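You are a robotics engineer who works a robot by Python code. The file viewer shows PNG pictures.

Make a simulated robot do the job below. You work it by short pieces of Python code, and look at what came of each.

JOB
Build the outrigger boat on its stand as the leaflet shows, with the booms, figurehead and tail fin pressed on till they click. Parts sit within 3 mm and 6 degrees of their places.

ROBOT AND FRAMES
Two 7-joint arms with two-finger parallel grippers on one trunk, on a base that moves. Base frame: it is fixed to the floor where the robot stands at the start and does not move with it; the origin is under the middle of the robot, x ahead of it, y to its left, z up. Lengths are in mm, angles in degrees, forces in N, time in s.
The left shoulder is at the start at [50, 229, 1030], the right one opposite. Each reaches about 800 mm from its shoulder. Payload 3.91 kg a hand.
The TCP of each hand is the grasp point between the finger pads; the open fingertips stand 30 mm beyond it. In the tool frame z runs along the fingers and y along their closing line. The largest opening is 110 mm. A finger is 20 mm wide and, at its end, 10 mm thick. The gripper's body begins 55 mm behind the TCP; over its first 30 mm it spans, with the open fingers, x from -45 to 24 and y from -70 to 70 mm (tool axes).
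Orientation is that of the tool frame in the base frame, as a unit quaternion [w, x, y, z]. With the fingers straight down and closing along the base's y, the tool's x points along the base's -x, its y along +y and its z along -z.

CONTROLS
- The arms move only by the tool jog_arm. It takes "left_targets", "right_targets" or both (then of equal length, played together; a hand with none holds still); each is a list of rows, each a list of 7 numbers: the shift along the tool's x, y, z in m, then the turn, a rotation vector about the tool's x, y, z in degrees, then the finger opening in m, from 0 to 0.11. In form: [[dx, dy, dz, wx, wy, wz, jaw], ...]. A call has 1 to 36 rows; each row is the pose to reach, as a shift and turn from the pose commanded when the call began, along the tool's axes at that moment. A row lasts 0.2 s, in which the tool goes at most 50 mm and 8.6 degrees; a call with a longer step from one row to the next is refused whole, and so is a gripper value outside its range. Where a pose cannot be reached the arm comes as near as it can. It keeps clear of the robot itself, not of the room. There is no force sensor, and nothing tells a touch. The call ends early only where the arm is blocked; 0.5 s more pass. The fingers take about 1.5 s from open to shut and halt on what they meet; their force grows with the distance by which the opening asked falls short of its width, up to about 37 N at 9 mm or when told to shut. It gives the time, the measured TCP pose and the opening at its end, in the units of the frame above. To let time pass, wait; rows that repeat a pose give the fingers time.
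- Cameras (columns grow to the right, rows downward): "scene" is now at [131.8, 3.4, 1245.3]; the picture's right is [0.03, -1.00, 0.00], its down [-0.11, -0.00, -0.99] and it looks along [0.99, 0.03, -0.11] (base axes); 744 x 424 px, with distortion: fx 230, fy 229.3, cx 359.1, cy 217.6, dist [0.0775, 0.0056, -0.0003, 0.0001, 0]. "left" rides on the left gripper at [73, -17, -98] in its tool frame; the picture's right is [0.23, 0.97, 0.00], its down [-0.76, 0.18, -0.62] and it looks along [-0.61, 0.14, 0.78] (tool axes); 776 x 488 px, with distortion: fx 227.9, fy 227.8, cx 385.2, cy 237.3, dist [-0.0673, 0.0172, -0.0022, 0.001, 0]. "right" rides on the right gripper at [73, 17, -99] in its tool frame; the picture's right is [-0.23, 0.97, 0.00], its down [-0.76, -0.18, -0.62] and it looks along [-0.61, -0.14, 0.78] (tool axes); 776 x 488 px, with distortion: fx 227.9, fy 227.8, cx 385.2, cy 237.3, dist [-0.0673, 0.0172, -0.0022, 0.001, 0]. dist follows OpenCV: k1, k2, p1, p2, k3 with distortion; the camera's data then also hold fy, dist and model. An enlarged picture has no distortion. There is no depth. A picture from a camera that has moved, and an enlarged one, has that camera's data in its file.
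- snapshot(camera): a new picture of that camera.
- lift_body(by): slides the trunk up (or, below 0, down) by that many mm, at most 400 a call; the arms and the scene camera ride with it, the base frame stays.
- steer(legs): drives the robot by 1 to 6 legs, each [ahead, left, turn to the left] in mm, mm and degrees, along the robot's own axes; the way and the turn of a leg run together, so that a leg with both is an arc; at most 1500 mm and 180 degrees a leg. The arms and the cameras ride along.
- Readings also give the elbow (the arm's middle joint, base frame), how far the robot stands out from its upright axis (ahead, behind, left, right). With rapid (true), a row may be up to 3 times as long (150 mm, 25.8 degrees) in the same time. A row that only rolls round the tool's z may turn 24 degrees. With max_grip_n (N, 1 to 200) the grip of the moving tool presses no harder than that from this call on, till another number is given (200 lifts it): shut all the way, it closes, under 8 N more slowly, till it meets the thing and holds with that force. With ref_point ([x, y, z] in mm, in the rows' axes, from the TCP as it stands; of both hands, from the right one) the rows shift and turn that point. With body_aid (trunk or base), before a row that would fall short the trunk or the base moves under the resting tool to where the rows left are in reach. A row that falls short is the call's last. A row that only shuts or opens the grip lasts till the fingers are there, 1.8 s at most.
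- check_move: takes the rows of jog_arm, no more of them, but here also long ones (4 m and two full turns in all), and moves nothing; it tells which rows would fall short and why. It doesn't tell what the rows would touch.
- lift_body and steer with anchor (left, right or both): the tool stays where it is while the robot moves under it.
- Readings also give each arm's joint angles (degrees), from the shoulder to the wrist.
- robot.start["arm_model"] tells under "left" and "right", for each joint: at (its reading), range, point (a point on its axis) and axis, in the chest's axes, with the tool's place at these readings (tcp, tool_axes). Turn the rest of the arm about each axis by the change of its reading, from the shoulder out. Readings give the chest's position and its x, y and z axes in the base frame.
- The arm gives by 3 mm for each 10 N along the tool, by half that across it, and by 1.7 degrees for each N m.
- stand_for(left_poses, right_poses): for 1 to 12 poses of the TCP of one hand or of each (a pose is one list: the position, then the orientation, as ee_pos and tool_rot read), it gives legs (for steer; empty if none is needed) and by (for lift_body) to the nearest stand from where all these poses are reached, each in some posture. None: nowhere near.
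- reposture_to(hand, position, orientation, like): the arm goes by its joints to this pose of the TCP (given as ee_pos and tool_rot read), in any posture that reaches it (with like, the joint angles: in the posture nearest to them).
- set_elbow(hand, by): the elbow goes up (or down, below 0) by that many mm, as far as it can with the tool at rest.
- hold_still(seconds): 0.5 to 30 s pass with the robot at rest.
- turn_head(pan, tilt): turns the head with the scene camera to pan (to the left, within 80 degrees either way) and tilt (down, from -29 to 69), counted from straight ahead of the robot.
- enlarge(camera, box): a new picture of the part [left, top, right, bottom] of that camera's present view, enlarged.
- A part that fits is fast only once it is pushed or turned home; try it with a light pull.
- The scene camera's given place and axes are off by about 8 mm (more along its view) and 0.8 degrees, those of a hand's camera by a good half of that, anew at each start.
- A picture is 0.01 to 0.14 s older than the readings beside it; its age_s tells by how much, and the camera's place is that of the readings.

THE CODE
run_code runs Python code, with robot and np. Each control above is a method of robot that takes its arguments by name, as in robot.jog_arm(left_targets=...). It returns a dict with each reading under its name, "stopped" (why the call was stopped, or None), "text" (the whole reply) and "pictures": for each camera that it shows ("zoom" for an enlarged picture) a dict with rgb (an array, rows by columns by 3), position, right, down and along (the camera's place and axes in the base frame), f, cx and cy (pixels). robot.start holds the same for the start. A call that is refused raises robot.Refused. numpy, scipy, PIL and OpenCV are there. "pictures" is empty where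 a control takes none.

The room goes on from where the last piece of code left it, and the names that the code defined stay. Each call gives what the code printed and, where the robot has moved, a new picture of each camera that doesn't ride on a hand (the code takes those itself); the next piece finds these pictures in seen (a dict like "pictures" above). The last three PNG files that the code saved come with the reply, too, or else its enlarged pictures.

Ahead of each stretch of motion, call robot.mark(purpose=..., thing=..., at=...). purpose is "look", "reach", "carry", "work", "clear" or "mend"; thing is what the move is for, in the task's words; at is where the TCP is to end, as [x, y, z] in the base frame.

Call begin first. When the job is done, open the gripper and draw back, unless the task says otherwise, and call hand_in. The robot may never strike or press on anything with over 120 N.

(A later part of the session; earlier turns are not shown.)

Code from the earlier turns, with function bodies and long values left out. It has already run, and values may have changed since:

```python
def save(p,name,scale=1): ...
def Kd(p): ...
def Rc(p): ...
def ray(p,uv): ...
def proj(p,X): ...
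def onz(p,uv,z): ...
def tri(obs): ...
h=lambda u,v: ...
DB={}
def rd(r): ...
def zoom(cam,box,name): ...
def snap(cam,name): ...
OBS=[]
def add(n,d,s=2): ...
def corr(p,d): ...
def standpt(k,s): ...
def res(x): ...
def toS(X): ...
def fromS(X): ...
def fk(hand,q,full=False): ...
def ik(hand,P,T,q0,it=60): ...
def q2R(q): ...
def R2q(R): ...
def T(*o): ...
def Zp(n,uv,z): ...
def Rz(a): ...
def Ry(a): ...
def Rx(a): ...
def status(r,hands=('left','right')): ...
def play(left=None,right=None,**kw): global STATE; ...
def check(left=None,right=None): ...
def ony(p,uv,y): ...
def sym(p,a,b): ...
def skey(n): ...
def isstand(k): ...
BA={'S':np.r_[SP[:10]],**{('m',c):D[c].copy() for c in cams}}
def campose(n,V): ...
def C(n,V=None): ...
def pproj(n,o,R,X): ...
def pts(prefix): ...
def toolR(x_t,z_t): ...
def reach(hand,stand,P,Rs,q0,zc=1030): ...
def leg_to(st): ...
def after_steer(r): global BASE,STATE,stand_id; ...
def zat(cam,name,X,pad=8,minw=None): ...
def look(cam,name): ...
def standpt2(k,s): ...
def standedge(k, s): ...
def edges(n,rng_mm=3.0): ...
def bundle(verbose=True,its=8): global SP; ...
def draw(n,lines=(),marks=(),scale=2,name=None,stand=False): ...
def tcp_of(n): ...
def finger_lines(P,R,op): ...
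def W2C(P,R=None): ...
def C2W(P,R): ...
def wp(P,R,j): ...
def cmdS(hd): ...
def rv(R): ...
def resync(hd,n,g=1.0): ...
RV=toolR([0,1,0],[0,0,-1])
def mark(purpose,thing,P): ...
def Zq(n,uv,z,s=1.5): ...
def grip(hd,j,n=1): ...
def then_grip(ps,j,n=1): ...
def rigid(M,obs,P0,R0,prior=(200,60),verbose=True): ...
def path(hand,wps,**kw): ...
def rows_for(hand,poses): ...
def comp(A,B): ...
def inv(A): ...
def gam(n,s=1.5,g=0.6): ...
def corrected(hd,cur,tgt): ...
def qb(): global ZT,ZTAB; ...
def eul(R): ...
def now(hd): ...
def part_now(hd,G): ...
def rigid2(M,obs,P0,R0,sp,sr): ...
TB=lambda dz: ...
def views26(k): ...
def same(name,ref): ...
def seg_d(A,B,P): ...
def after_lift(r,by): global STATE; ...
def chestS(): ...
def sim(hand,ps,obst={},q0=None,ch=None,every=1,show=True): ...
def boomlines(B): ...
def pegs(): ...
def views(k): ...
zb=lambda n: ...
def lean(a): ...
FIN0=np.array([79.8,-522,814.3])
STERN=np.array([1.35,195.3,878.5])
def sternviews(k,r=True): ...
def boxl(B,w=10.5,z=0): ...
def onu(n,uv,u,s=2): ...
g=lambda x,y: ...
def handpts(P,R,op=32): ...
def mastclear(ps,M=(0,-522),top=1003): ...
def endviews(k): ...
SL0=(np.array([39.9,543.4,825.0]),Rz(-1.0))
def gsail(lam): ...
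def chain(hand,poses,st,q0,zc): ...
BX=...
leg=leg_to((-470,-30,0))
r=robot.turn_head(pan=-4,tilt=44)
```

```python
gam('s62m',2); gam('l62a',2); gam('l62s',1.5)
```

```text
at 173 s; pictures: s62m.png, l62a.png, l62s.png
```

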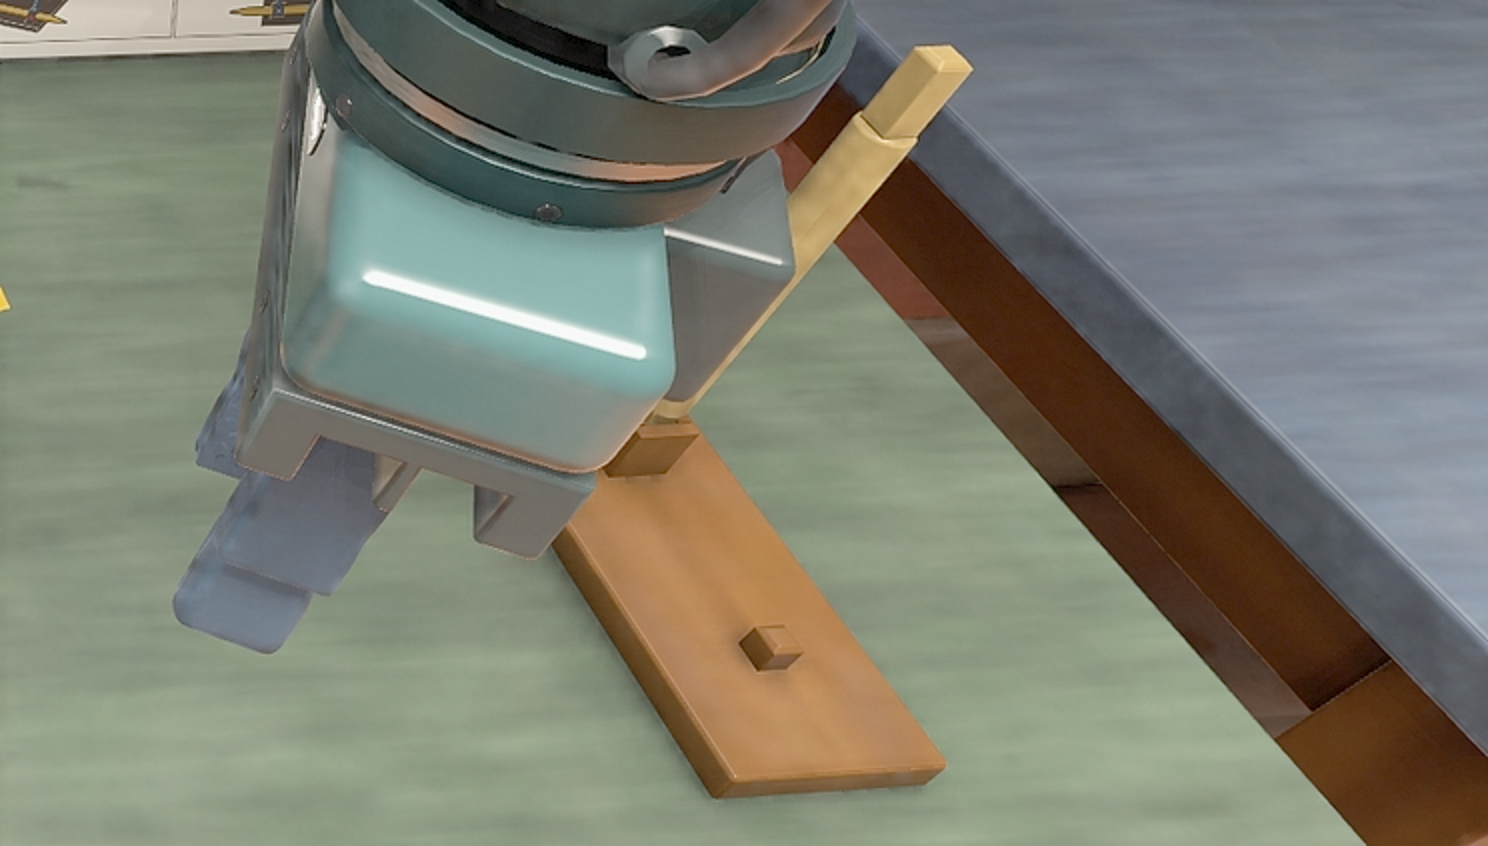

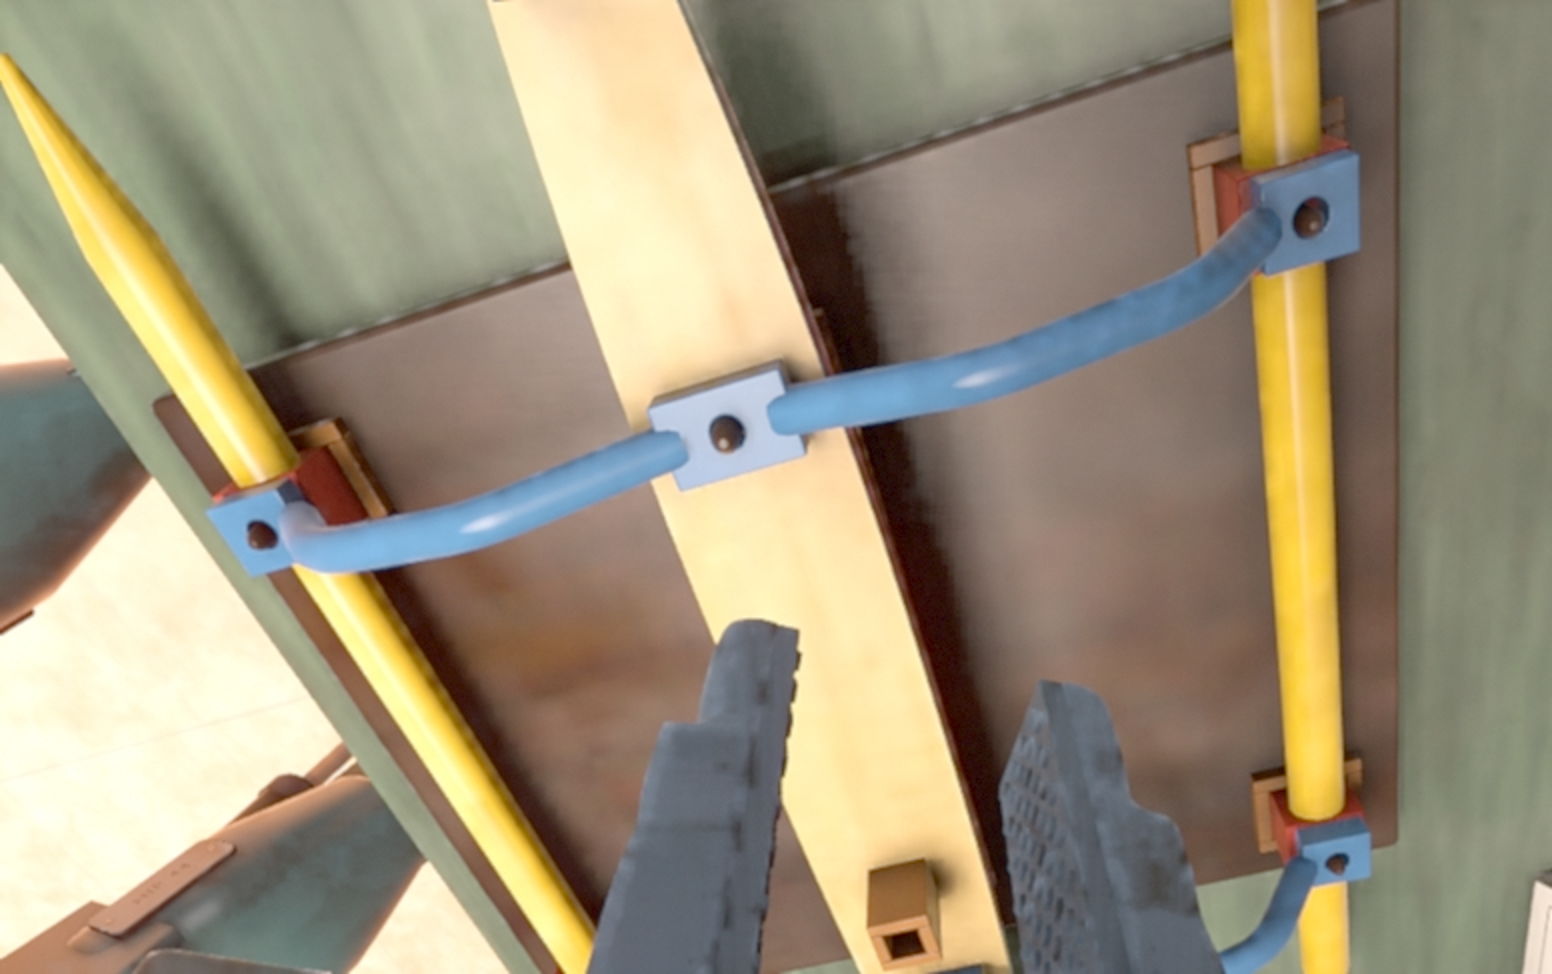

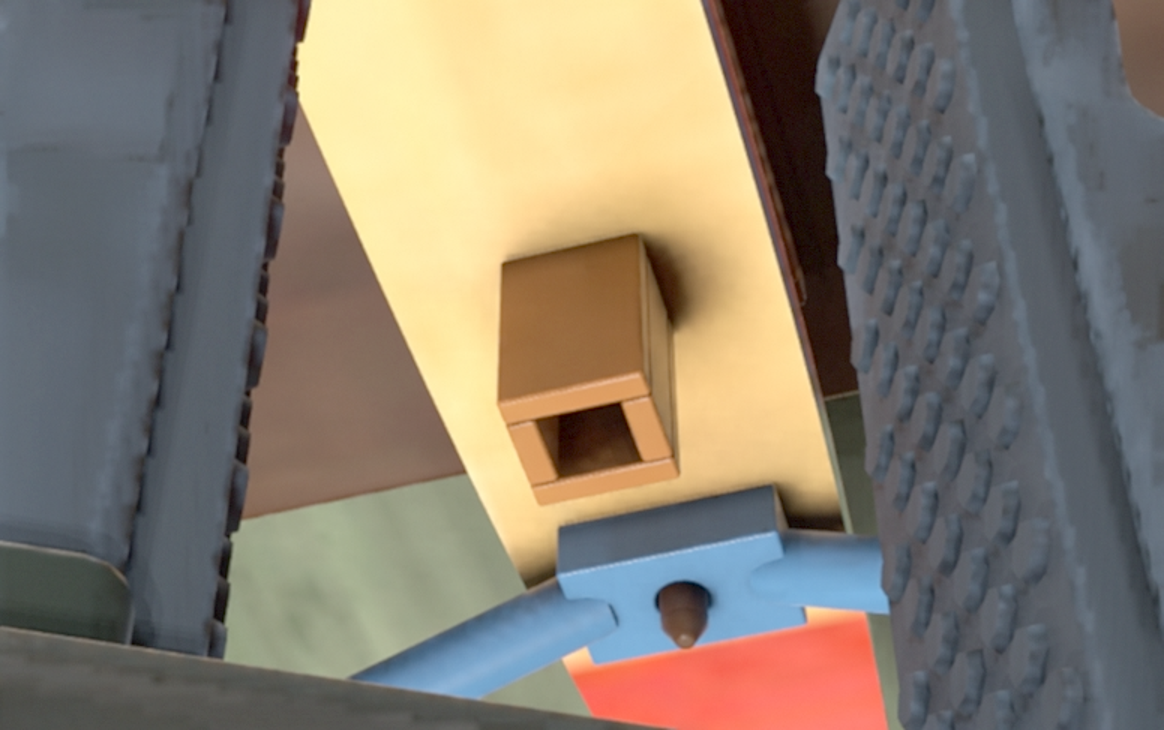

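```python
add('s62a',{'NL.nl':(298,773),'NL.nr':(431,766),'NL.fr':(443,623),'NR.nl':(1065,720),'NR.nr':(1192,713),'NR.fl':(1049,584),'NR.fr':(1170,576),'C.nl':(404,305),'H4.pegA':(385,103),'H4.pegF':(1066,65)},2)
add('s62b',{'FL.nr':(413,316),'FR.nl':(1105,279),'H4.pegA':(219,541),'H4.pegF':(1249,485),'H4.so_nl':(946,508),'H4.so_nr':(1046,504),'H4.so_fr':(1040,426),'H4.so_fl':(943,431),'H4.sb_nl':(950,593)},2)
add('l62a',{'FL.nl':(1189,148),'FL.fl':(1343,100),'NL.fl':(333,421),'FR.nl':(1253,779),'FR.fl':(1361,763),'H4.pegA':(725,445)},2)
add('l62s',{'H4.so_nl':(498,404),'H4.so_fl':(643,371),'H4.so_fr':(679,475),'H4.so_nr':(539,505),'H4.sb_nl':(502,263),'H4.pegF':(685,641)},1.5)
add('r62m',{'Ho.sb_fl':(414,225),'Ho.s_fl':(479,271),'Ho.s_nl':(382,324),'Ho.s_nr':(405,381),'Ma.top':(1208,914),'Ma.sh_nl':(983,768),'Ma.sh_fl':(1063,739)},2)
add('s62m',{'Ho.s_nr':(699,436),'Ma.top':(944,56),'Ma.sh_nl':(885,138),'Ma.sh_fl':(862,112)},2)
add('s42a',{'Ma.top':(1201,354),'Ma.sh_nl':(1102,490),'Ma.sh_fl':(1070,441)},2)
qb()
for n in('s62a','s62b','l62a'): print(n,edges(n))
qb(); print(BA[('b',3)]); pts('H4.'); pts('Ma.'); pts('Ho.')
resync('left','l62a',0); resync('right','r62m',0)
```

```text
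med res 0.34 stand [806.49 279.23 822.8   13.2  139.94  99.84  37.11  33.12  43.
  bad l62a [('FR.nl', np.float64(2.2))] 0/0 edges
s62a 4
s62b 1
l62a 1
med res 0.34 stand [806.49 279.23 822.79  13.2  139.94  99.84  37.11  33.12  43.
[-0.5  -0.28  0.06]
H4.pegA [  0.92 100.34 895.65]
H4.pegF [  0.54 -99.28 895.91]
H4.sb_nl [ -8.51 -40.11 878.76]
H4.so_fl [ 10.07 -40.09 905.87]
H4.so_fr [  9.86 -58.8  905.58]
H4.so_nl [ -8.54 -40.01 906.2 ]
H4.so_nr [ -8.75 -58.84 905.6 ]
Ma.sh_fl [   5.07 -516.22  976.49]
Ma.sh_nl [  -5.06 -515.37  976.84]
Ma.top [  -1.26 -518.55 1005.19]
Ho.s_fl [  10.53 -511.18  838.25]
Ho.s_nl [  -9.68 -511.42  837.66]
Ho.s_nr [  -9.71 -531.94  837.23]
Ho.sb_fl [  10.48 -511.37  815.1 ]
left seen [  38.35   89.45 1039.23] minus cmd [ 1.38 -3.05 -0.77] [-0.04  0.09 -0.65]
right seen [-148.26 -245.18 1045.56] minus cmd [-0.76 -2.51  0.56] [ 0.07  0.13 -0.17]
at 173 s; pictures: none, as the robot has not moved
```

```python
GS=gsail(45); PK=comp(SL0,GS); print(PK[0])
PMa=np.array([0,-520.5,1008.5])
pr=path('right',[wp([-10,-505,1058],RV,26),wp(PMa+[0,0,38],RV,26)],v=150,w=30,blend=20)
hv=PK[0]-42*PK[1][:,2]
pl=path('left',[wp([39,300,1045],Rz(-8)@lean(18),30),wp(hv+[0,-30,50],PK[1],30),wp(hv,PK[1],30)],v=210,w=38,blend=45)
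ok=check(left=pl,right=pr); sim('left',pl,{'fin':np.array([[0,226,971],[0,262,940]])}); sim('right',pr,{'mast':np.array([[0,-521,1005]])})
print(min(np.linalg.norm(handpts(*C2W(P,R))-[0,226,971],axis=1).min() for P,R,j in pl))
if ok:
    mark('reach','mast',PMa)
    play(left=pl,right=pr)
    look('scene','S63'); look('left','L63'); look('right','R63')
    zat('right','r63m',[[0,-522,814],[0,-522,1004],[30,-522,1020],[-30,-522,1020]],pad=12); gam('r63m',1.5)
    zat('scene','s63m',[[0,-522,814],[0,-522,1050],[-120,-522,814]],pad=6); gam('s63m',2)
    zat('left','l63t',[[40,530,833],[40,556,816],[0,543,815],[80,543,815]],pad=20); gam('l63t',1.5)
```

```text
[ 39.58 525.19 844.58]
14 rows: every row is in reach
end q [  87.   48. -126.   70.   59.  -76.  -53.] elbow [-203.  420. 1180.] wrist [  37.  361. 1009.] maxerr 0.2 0.0 {'fin': (126, 'fore', 13)}
end q [ 98.  70. -94.  78. -88.  94. -82.] elbow [-299. -542. 1217.] wrist [  -0. -520. 1236.] maxerr 0.1 0.0 {'mast': (97, 'wrist', 12)}
44.29489327126318
t=176.6 stopped=None
 left: S=[ 46.44 493.19 869.9 ] err(S)=[ 6.31 -1.95 -4.38] rot=[-0.49  0.12 -0.47] open=30.4 q=[84.1, 47.4, -121.0, 67.6, 57.0, -76.6, -55.0] elbow=[-199.34  416.58 1167.5 ]
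 right: S=[  -0.67 -525.46 1045.3 ] err(S)=[-0.73 -4.64 -1.2 ] rot=[ 0.05  0.25 -0.23] open=25.4 q=[95.5, 70.5, -91.6, 77.5, -88.9, 94.0, -82.7] elbow=[-302.73 -545.94 1214.2 ]
 chest=[352.0, 143.8, 1202.8] base=[354.1, 145.7, 13.5]
["left joints allow a turn about the tool's z of: [120.0, -240.0]", "right joints allow a turn about the tool's z of: [250.0, -90.0]"]
at 177 s; pictures: scene, r63m.png, s63m.png, l63t.png
```

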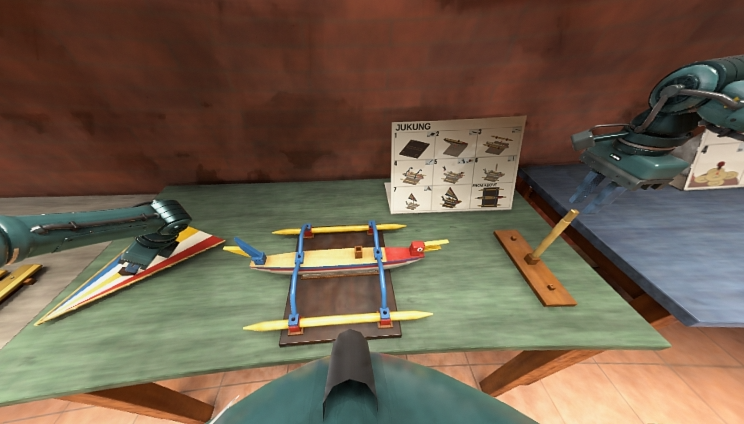

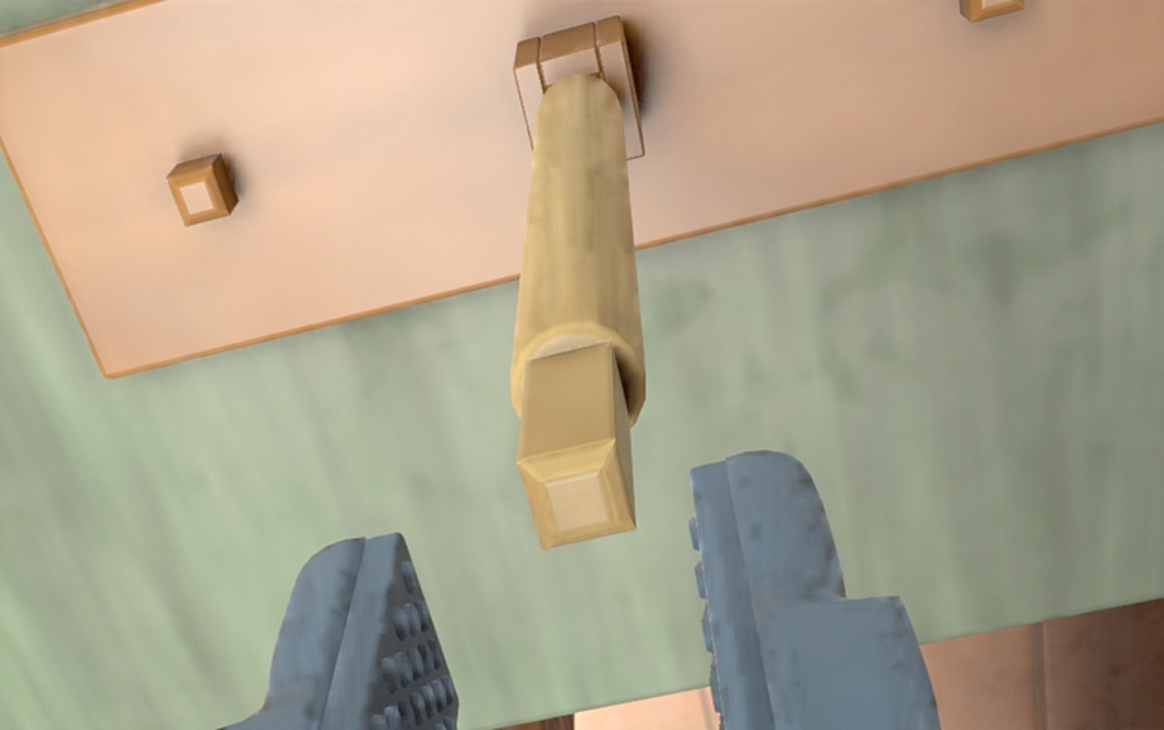

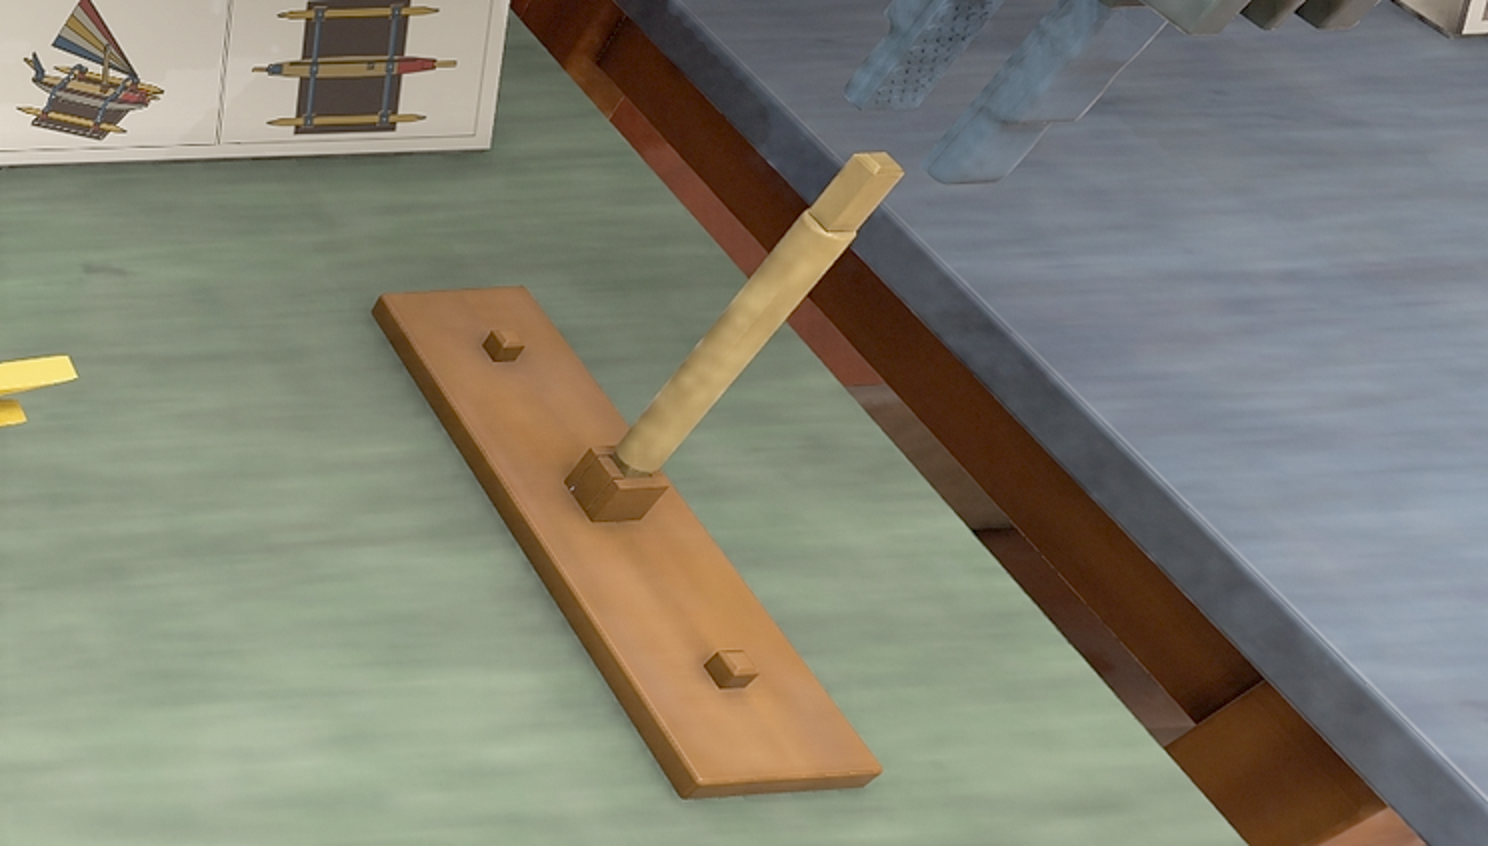

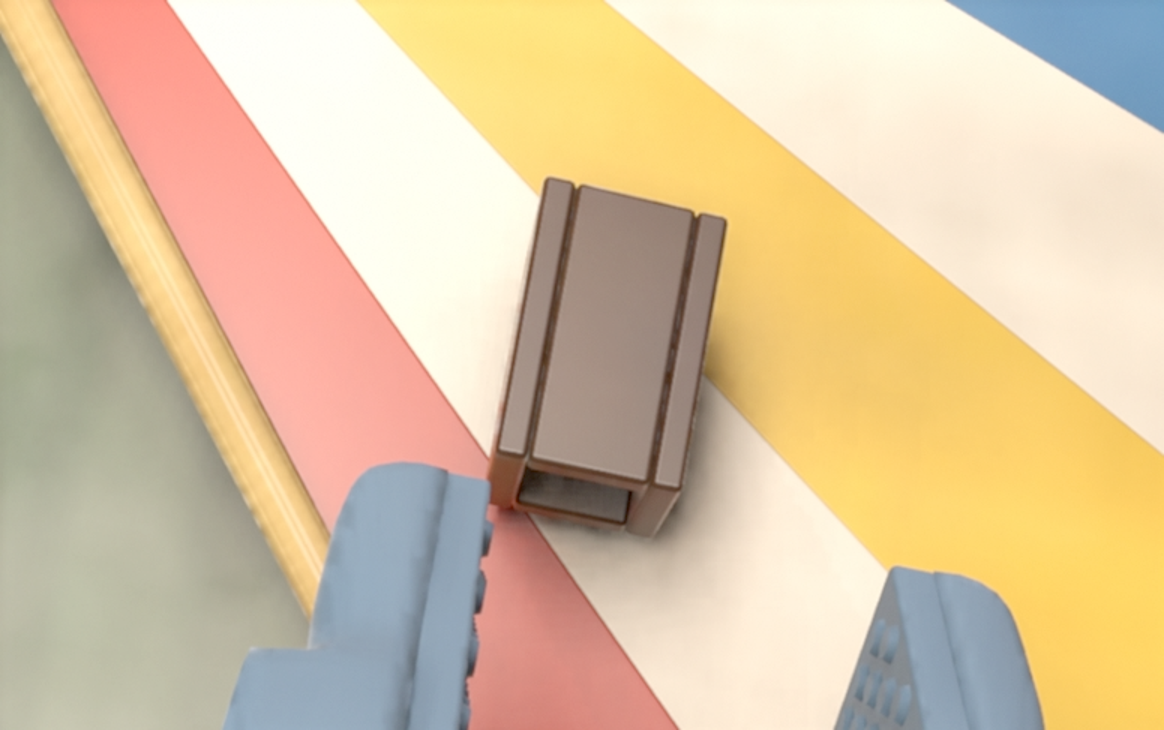

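```python
add('r63m',{'Ma.top':(576,502),'Ma.sh_nl':(528,359),'Ma.sh_fl':(610,342),'Ma.c_nl':(517,461),'Ma.c_fl':(616,439),'Ma.c_nr':(542,549),'Ho.s_nl':(514,69),'Ho.s_fl':(625,37),'Ho.sb_fl':(620,14)},1.5)
add('s63m',{'Ma.top':(878,163),'Ma.sh_nl':(828,232),'Ma.sh_fl':(808,210),'Ma.c_fl':(853,156),'Ma.c_nr':(904,173),'Ho.s_nl':(618,489),'Ho.s_nr':(668,486),'Ho.s_fl':(591,448),'Ho.sb_fl':(564,482)},2)
add('r62m',{'Ma.c_nl':(1155,903),'Ma.c_fl':(1253,874),'Ma.c_nr':(1163,936),'Ma.top':(1210,917)},2)
add('l63t',{'Sa.o_nb':(545,177),'Sa.o_fb':(728,218),'Sa.o_nt':(497,452),'Sa.o_ft':(682,489),'Sa.i_nt':(490,503),'Sa.i_ft':(653,538)},1.5)
zat('scene','s63a',[[-160,125,820],[-160,-125,820],[0,-100,900],[0,100,900]],pad=6); print(edges('s63a'))
qb(); pts('Ma.'); pts('Sa.o'); pts('Sa.i')
resync('left','l63t',0); resync('right','r63m',0)
gam('s62s',2)
```

```text
5
med res 0.34 stand [806.45 279.16 822.82  13.2  139.92  99.83  37.11  33.11  43.
  bad l21a [('FL.fr', np.float64(2.0))] 0/0 edges
  bad s42a [('Ma.top', np.float64(2.3))] 0/0 edges
  bad l54t [('Sa.o_nt', np.float64(2.7))] 0/0 edges
  bad r62m [('Ma.top', np.float64(2.5))] 0/0 edges
Ma.c_fl [   5.11 -515.73 1003.1 ]
Ma.c_nl [  -4.95 -515.92 1002.6 ]
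Ma.c_nr [  -4.85 -525.55 1003.08]
Ma.sh_fl [   4.88 -515.8   976.73]
Ma.sh_nl [  -4.66 -515.78  976.32]
Ma.top [  -0.13 -520.78 1003.89]
Sa.o_fb [ 47.79 555.16 834.24]
Sa.o_ft [ 47.09 529.82 833.83]
Sa.o_nb [ 31.21 555.23 834.55]
Sa.o_nt [ 30.68 529.94 833.77]
Sa.i_ft [ 47.11 529.91 817.29]
Sa.i_nb [ 31.49 555.78 817.97]
Sa.i_nt [ 31.22 530.65 816.73]
left seen [ 44.63 492.95 868.37] minus cmd [ 5.43 -2.72 -5.92] [-0.2   0.46 -0.44]
right seen [  -1.58 -523.86 1044.  ] minus cmd [-1.39 -3.54 -2.5 ] [ 0.12  0.2  -0.2 ]
at 177 s; pictures: s62s.png
```

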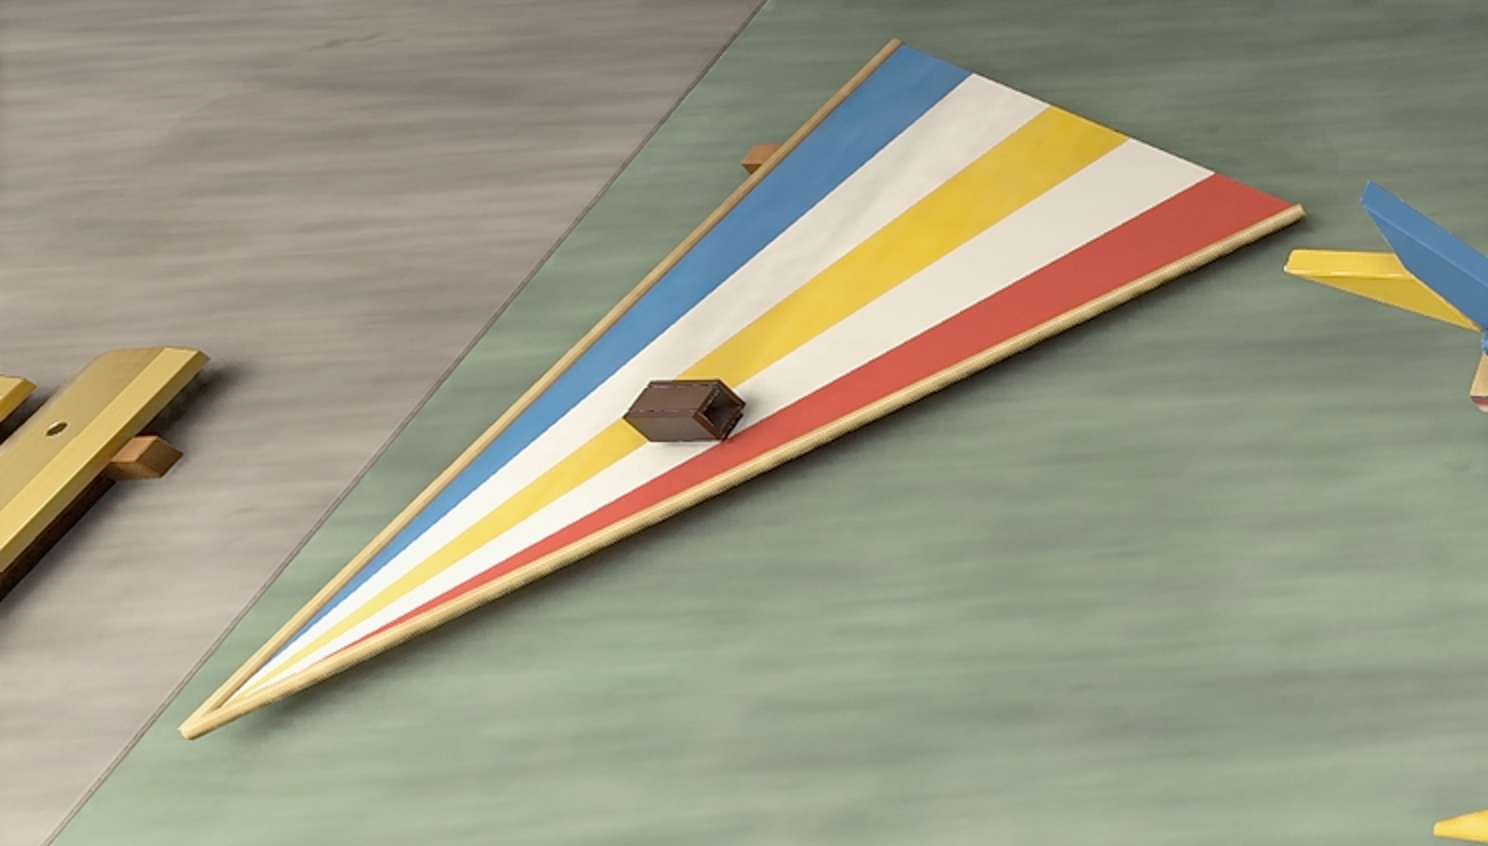

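```python
resync('right','r63m',0.85)
PMa=np.array([0.05,-520.7,1009.0])
mark('reach','mast',PMa)
play(right=then_grip(path('right',[wp(PMa+[0,0,22],RV,26),wp(PMa,RV,26)],v=80),0,1))
look('scene','S64'); look('right','R64')
zat('right','r64m',[[0,-522,814],[0,-522,1004],[30,-522,1000],[-30,-522,1000]],pad=12); gam('r64m',1.5)
zat('scene','s64m',[[0,-522,814],[0,-522,1050],[-120,-522,814]],pad=6); gam('s64m',2)
```

```text
right seen [  -1.58 -523.86 1044.  ] minus cmd [-1.39 -3.54 -2.5 ] [ 0.12  0.2  -0.2 ]
t=178.7 stopped=None
 right: S=[  -2.32 -523.45 1009.3 ] err(S)=[-2.67 -2.33  0.3 ] rot=[ 0.13 -0.39 -0.08] open=8.7 q=[91.3, 71.2, -92.4, 79.0, -89.4, 88.6, -82.0] elbow=[-302.17 -545.47 1206.5 ]
 chest=[352.0, 143.8, 1202.7] base=[354.2, 145.7, 13.5]
["right joints allow a turn about the tool's z of: [250.0, -90.0]"]
at 179 s; pictures: scene, r64m.png, s64m.png
```

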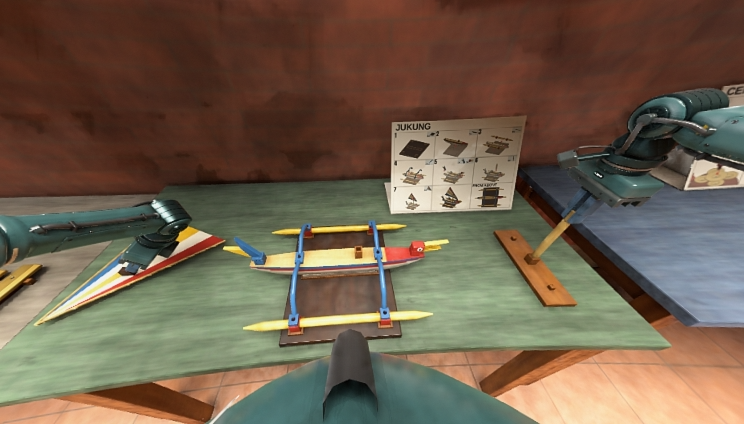

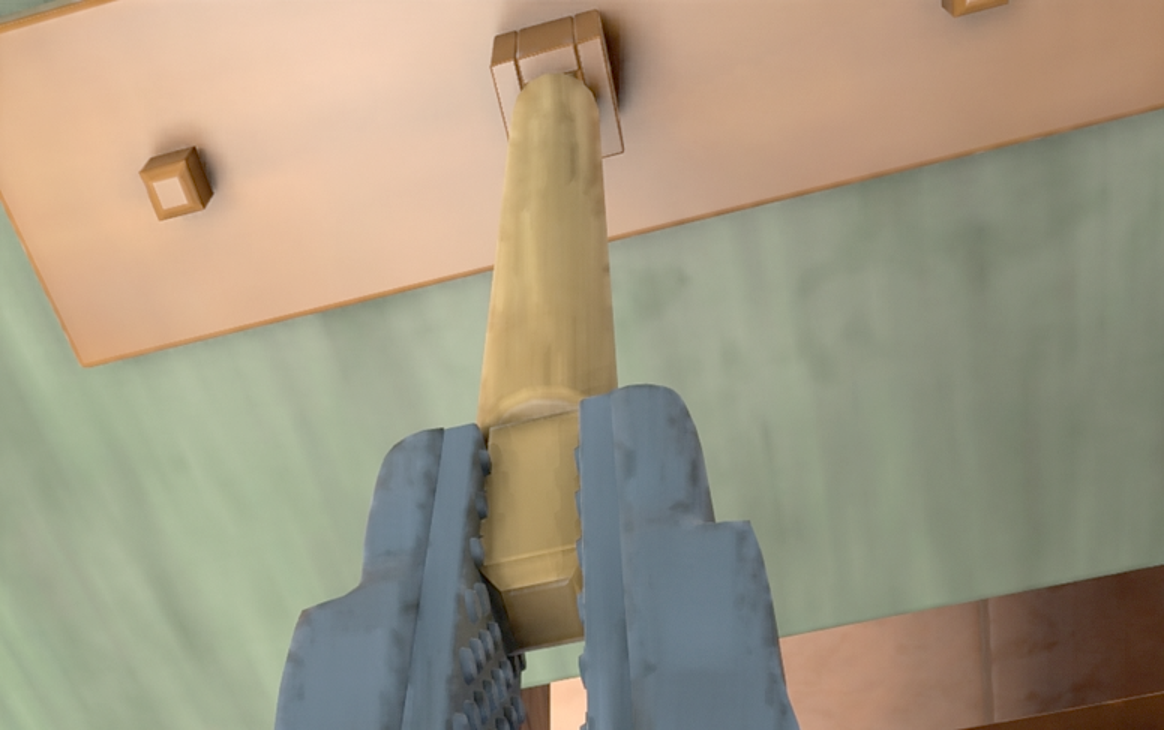

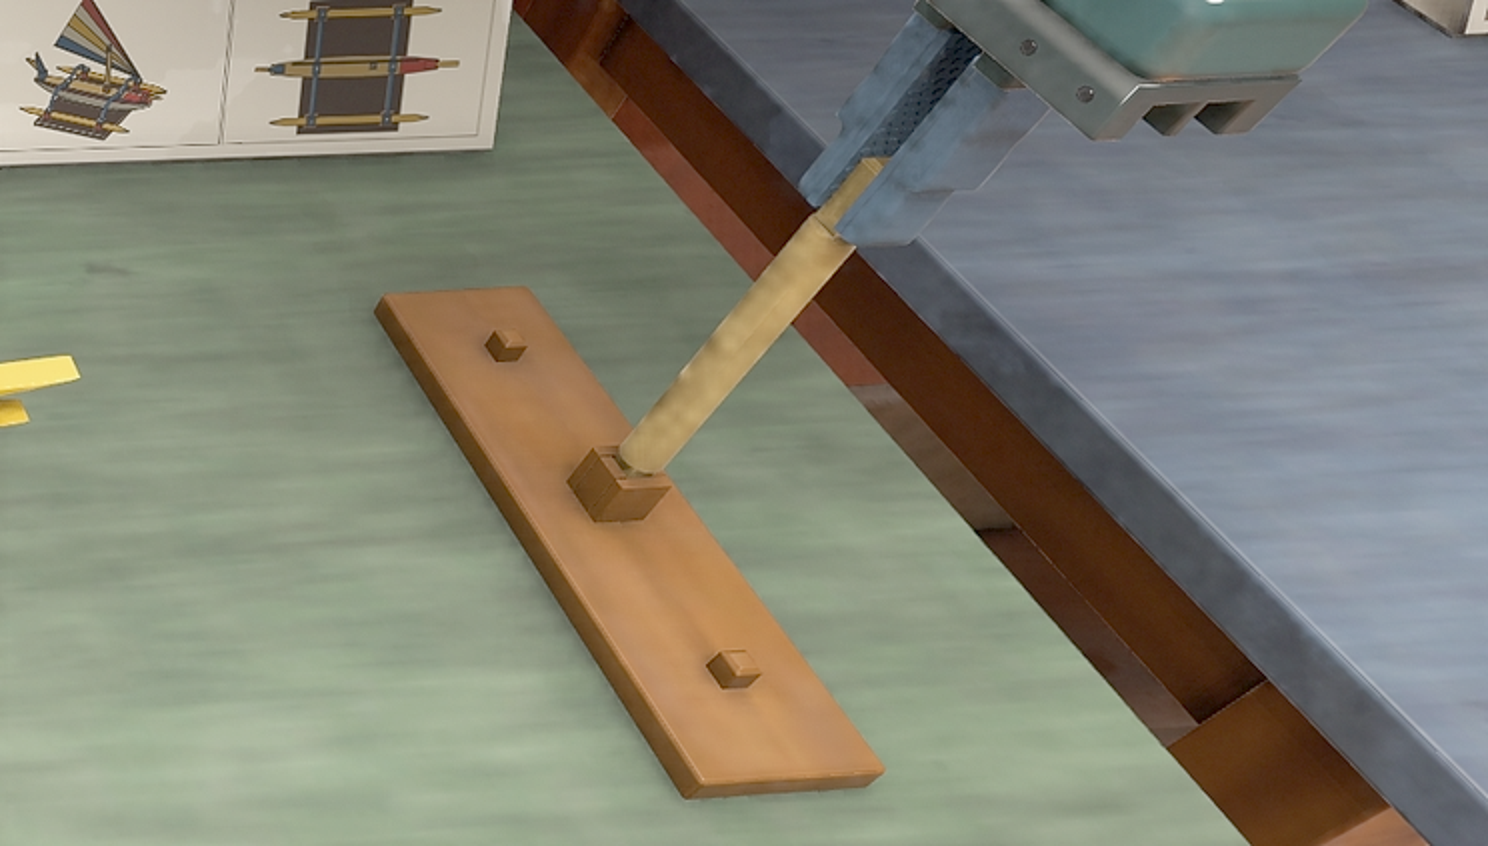

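```python
add('r64m',{'Ho.s_nl':(491,67),'Ho.s_fl':(603,37),'Ho.sb_fl':(597,9)},1.5); qb()
T64=tcp_of('r64m'); print(T64[0],rv(T64[1]@RV.T))
P0=cmdS('right')[0]
mark('carry','mast',[0.7,-49.4,1072])
play(right=path('right',[wp(P0+[0.8,0.3,10],RV,0),wp(P0+[0.8,0.3,48],RV,0)],v=70))
look('scene','S65'); look('right','R65')
zat('right','r65m',[[0,-522,814],[0,-522,900],[30,-522,814],[-30,-522,814]],pad=8); gam('r65m',1.5)
zat('scene','s65m',[[0,-522,814],[0,-522,900]],pad=6); gam('s65m',2)
zat('scene','s65n',[[0,-522,814],[0,-522,1080]],pad=6); gam('s65n',2)
```

```text
med res 0.34 stand [806.45 279.16 822.82  13.2  139.92  99.83  37.11  33.11  43.
  bad l42b [('Ho.s_nl', np.float64(2.0))] 0/0 edges
[  -2.16 -521.57 1008.85] [-0.04 -0.4  -0.11]
t=180.3 stopped=None
 right: S=[  -0.67 -522.92 1058.4 ] err(S)=[-1.81 -2.09  1.4 ] rot=[ 0.2  -0.3  -0.25] open=8.7 q=[97.3, 70.4, -91.8, 77.7, -88.7, 95.1, -82.3] elbow=[-301.82 -540.42 1221.2 ]
 chest=[353.8, 144.1, 1205.1] base=[354.2, 145.7, 13.5]
["right joints allow a turn about the tool's z of: [250.0, -90.0]"]
at 180 s; pictures: scene, r65m.png, s65m.png, s65n.png
```

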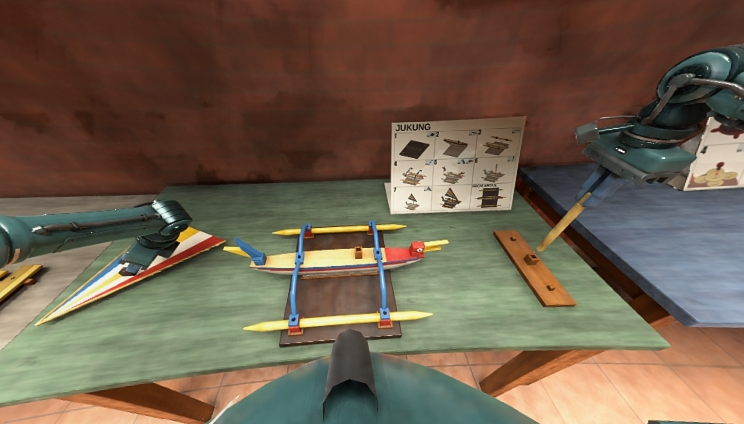

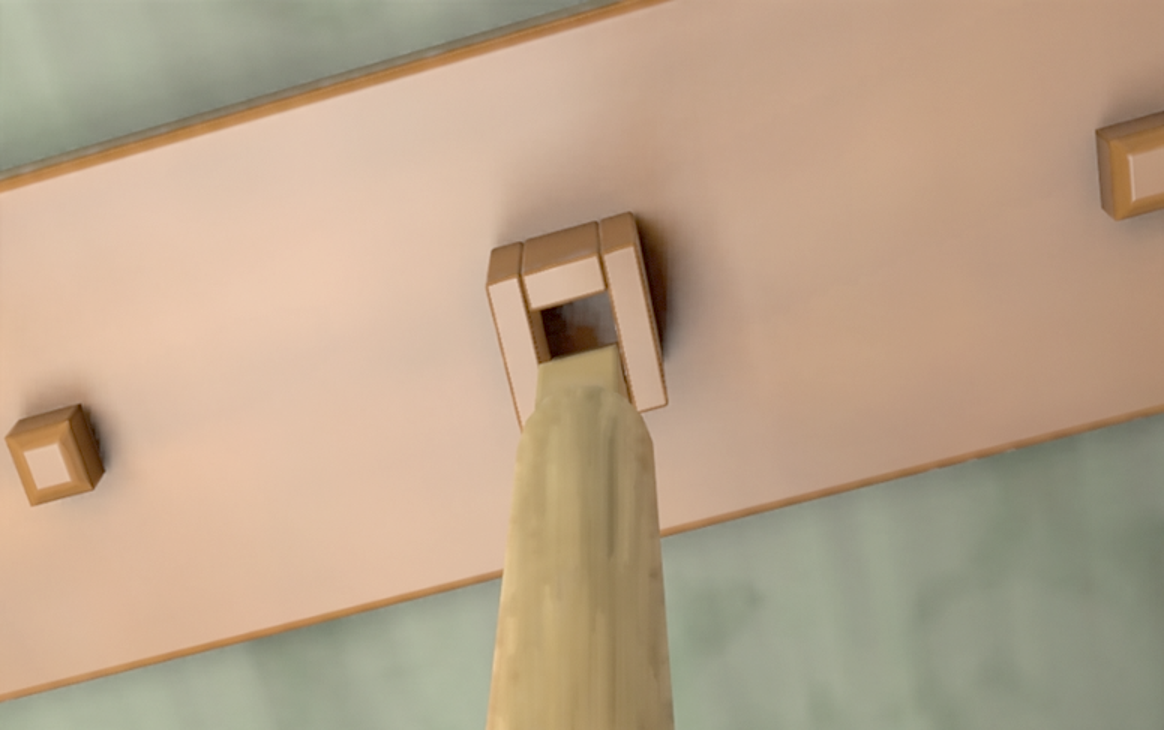

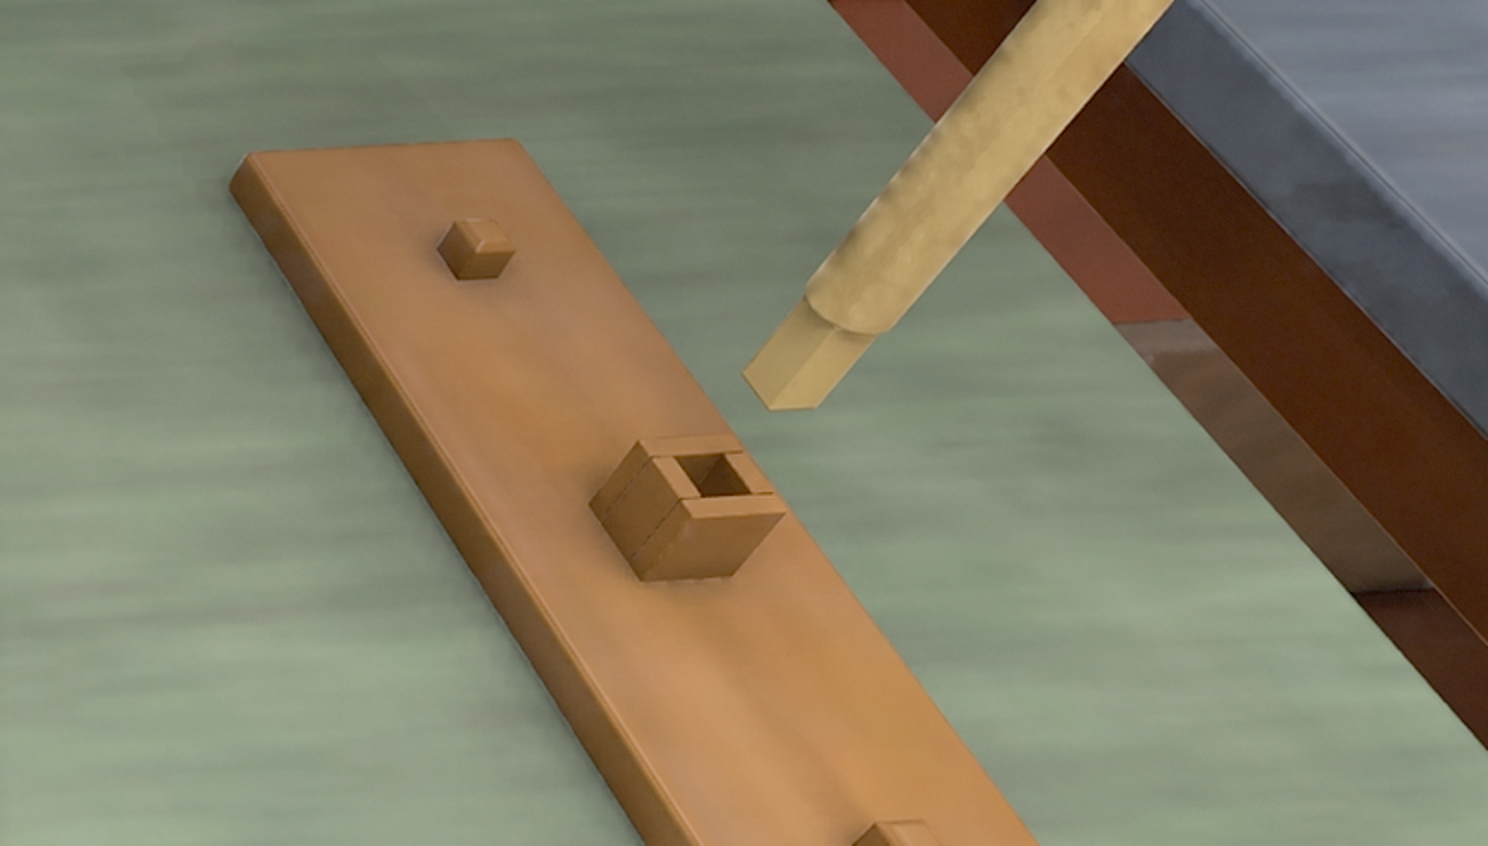

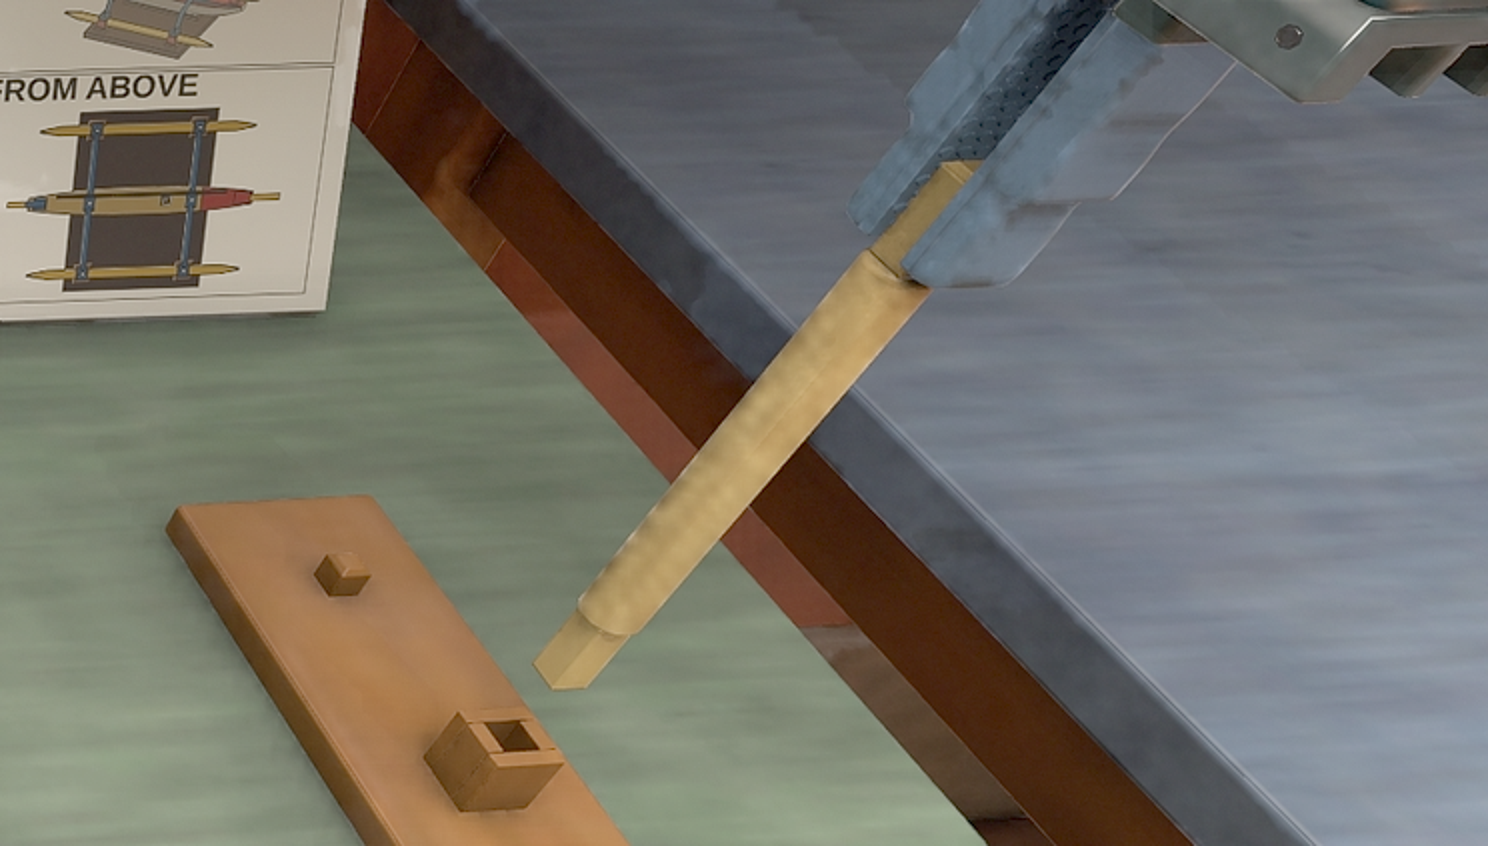

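```python
add('r65m',{'Ho.s_nl':(487,287),'Ho.s_fl':(636,245),'Ho.sb_fl':(632,211),'M5.b_nl':(540,365),'M5.b_fl':(617,344)},1.5)
add('s65m',{'Ho.s_nl':(691,517),'Ho.s_nr':(786,512),'Ho.s_fl':(638,441),'Ho.sb_fl':(589,504),'M5.b_nl':(772,410),'M5.b_fl':(741,375)},2)
qb(); pts('M5.'); T65=tcp_of('r65m')
bot=(toS(BA['M5.b_nl'])+toS(BA['M5.b_fl']))/2+[0,-4.85,0]
print('foot',bot,'tcp',T65[0],'rel',bot-T65[0],rv(T65[1]@RV.T))
foot_t=T65[1].T@(bot-T65[0]); print(foot_t)
SOCK=np.array([0.66,-49.4,905.8])
hovP=SOCK+[0,0,10]-RV@foot_t; print(hovP)
P0=cmdS('right')[0]
ps=path('right',[wp([0,-470,1105],RV,0),wp([0,-330,1142],RV,0),wp([0,-75,1142],RV,0),wp(hovP+[0,0,14],RV,0),wp(hovP,RV,0)],v=190,blend=20)
ok=check(right=ps); print([(toS(p[0])+RV@foot_t).round().tolist() for p in ps])
if ok:
    mark('carry','mast',hovP-[0,0,37])
    play(right=ps)
    def sockviews(k):
        look('scene',f'S{k}'); look('right',f'R{k}')
        zat('right',f'r{k}m',[[0,-50,878],[0,-50,930],[30,-100,888],[-30,-20,878]],pad=8); gam(f'r{k}m',1.5)
        zat('scene',f's{k}m',[[0,-50,878],[0,-50,940],[0,-110,888]],pad=6); gam(f's{k}m',2)
    sockviews(66)
```

```text
med res 0.34 stand [806.45 279.16 822.81  13.2  139.91  99.83  37.1   33.11  43.
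M5.b_fl [   6.19 -516.64  865.68]
M5.b_nl [  -3.7  -516.52  866.63]
foot [   1.24 -521.43  866.15] tcp [  -0.37 -521.95 1059.71] rel [   1.61    0.52 -193.56] [ 0.1  -0.35 -0.27]
[  0.19   0.42 193.57]
[   0.24  -49.59 1109.37]
16 rows: every row is in reach
[[1.0, -514.0, 870.0], [1.0, -494.0, 889.0], [1.0, -466.0, 911.0], [1.0, -431.0, 922.0], [1.0, -395.0, 931.0], [1.0, -360.0, 941.0], [1.0, -324.0, 948.0], [1.0, -287.0, 948.0], [1.0, -250.0, 948.0], [1.0, -214.0, 948.0], [1.0, -177.0, 948.0], [1.0, -140.0, 948.0], [1.0, -103.0, 948.0], [1.0, -68.0, 942.0], [1.0, -52.0, 924.0], [1.0, -50.0, 916.0]]
t=184.5 stopped=None
 right: S=[  -0.38  -53.08 1112.1 ] err(S)=[-1.25 -3.14  2.73] rot=[ 0.07  0.09 -0.09] open=8.7 q=[103.0, 16.2, -89.7, 84.4, -77.9, 95.1, -21.0] elbow=[-123.52 -324.12 1269.7 ]
 chest=[353.3, 144.4, 1202.7] base=[354.2, 145.7, 13.5]
["right joints allow a turn about the tool's z of: [220.0, -150.0]"]
at 185 s; pictures: scene, r66m.png, s66m.png
```

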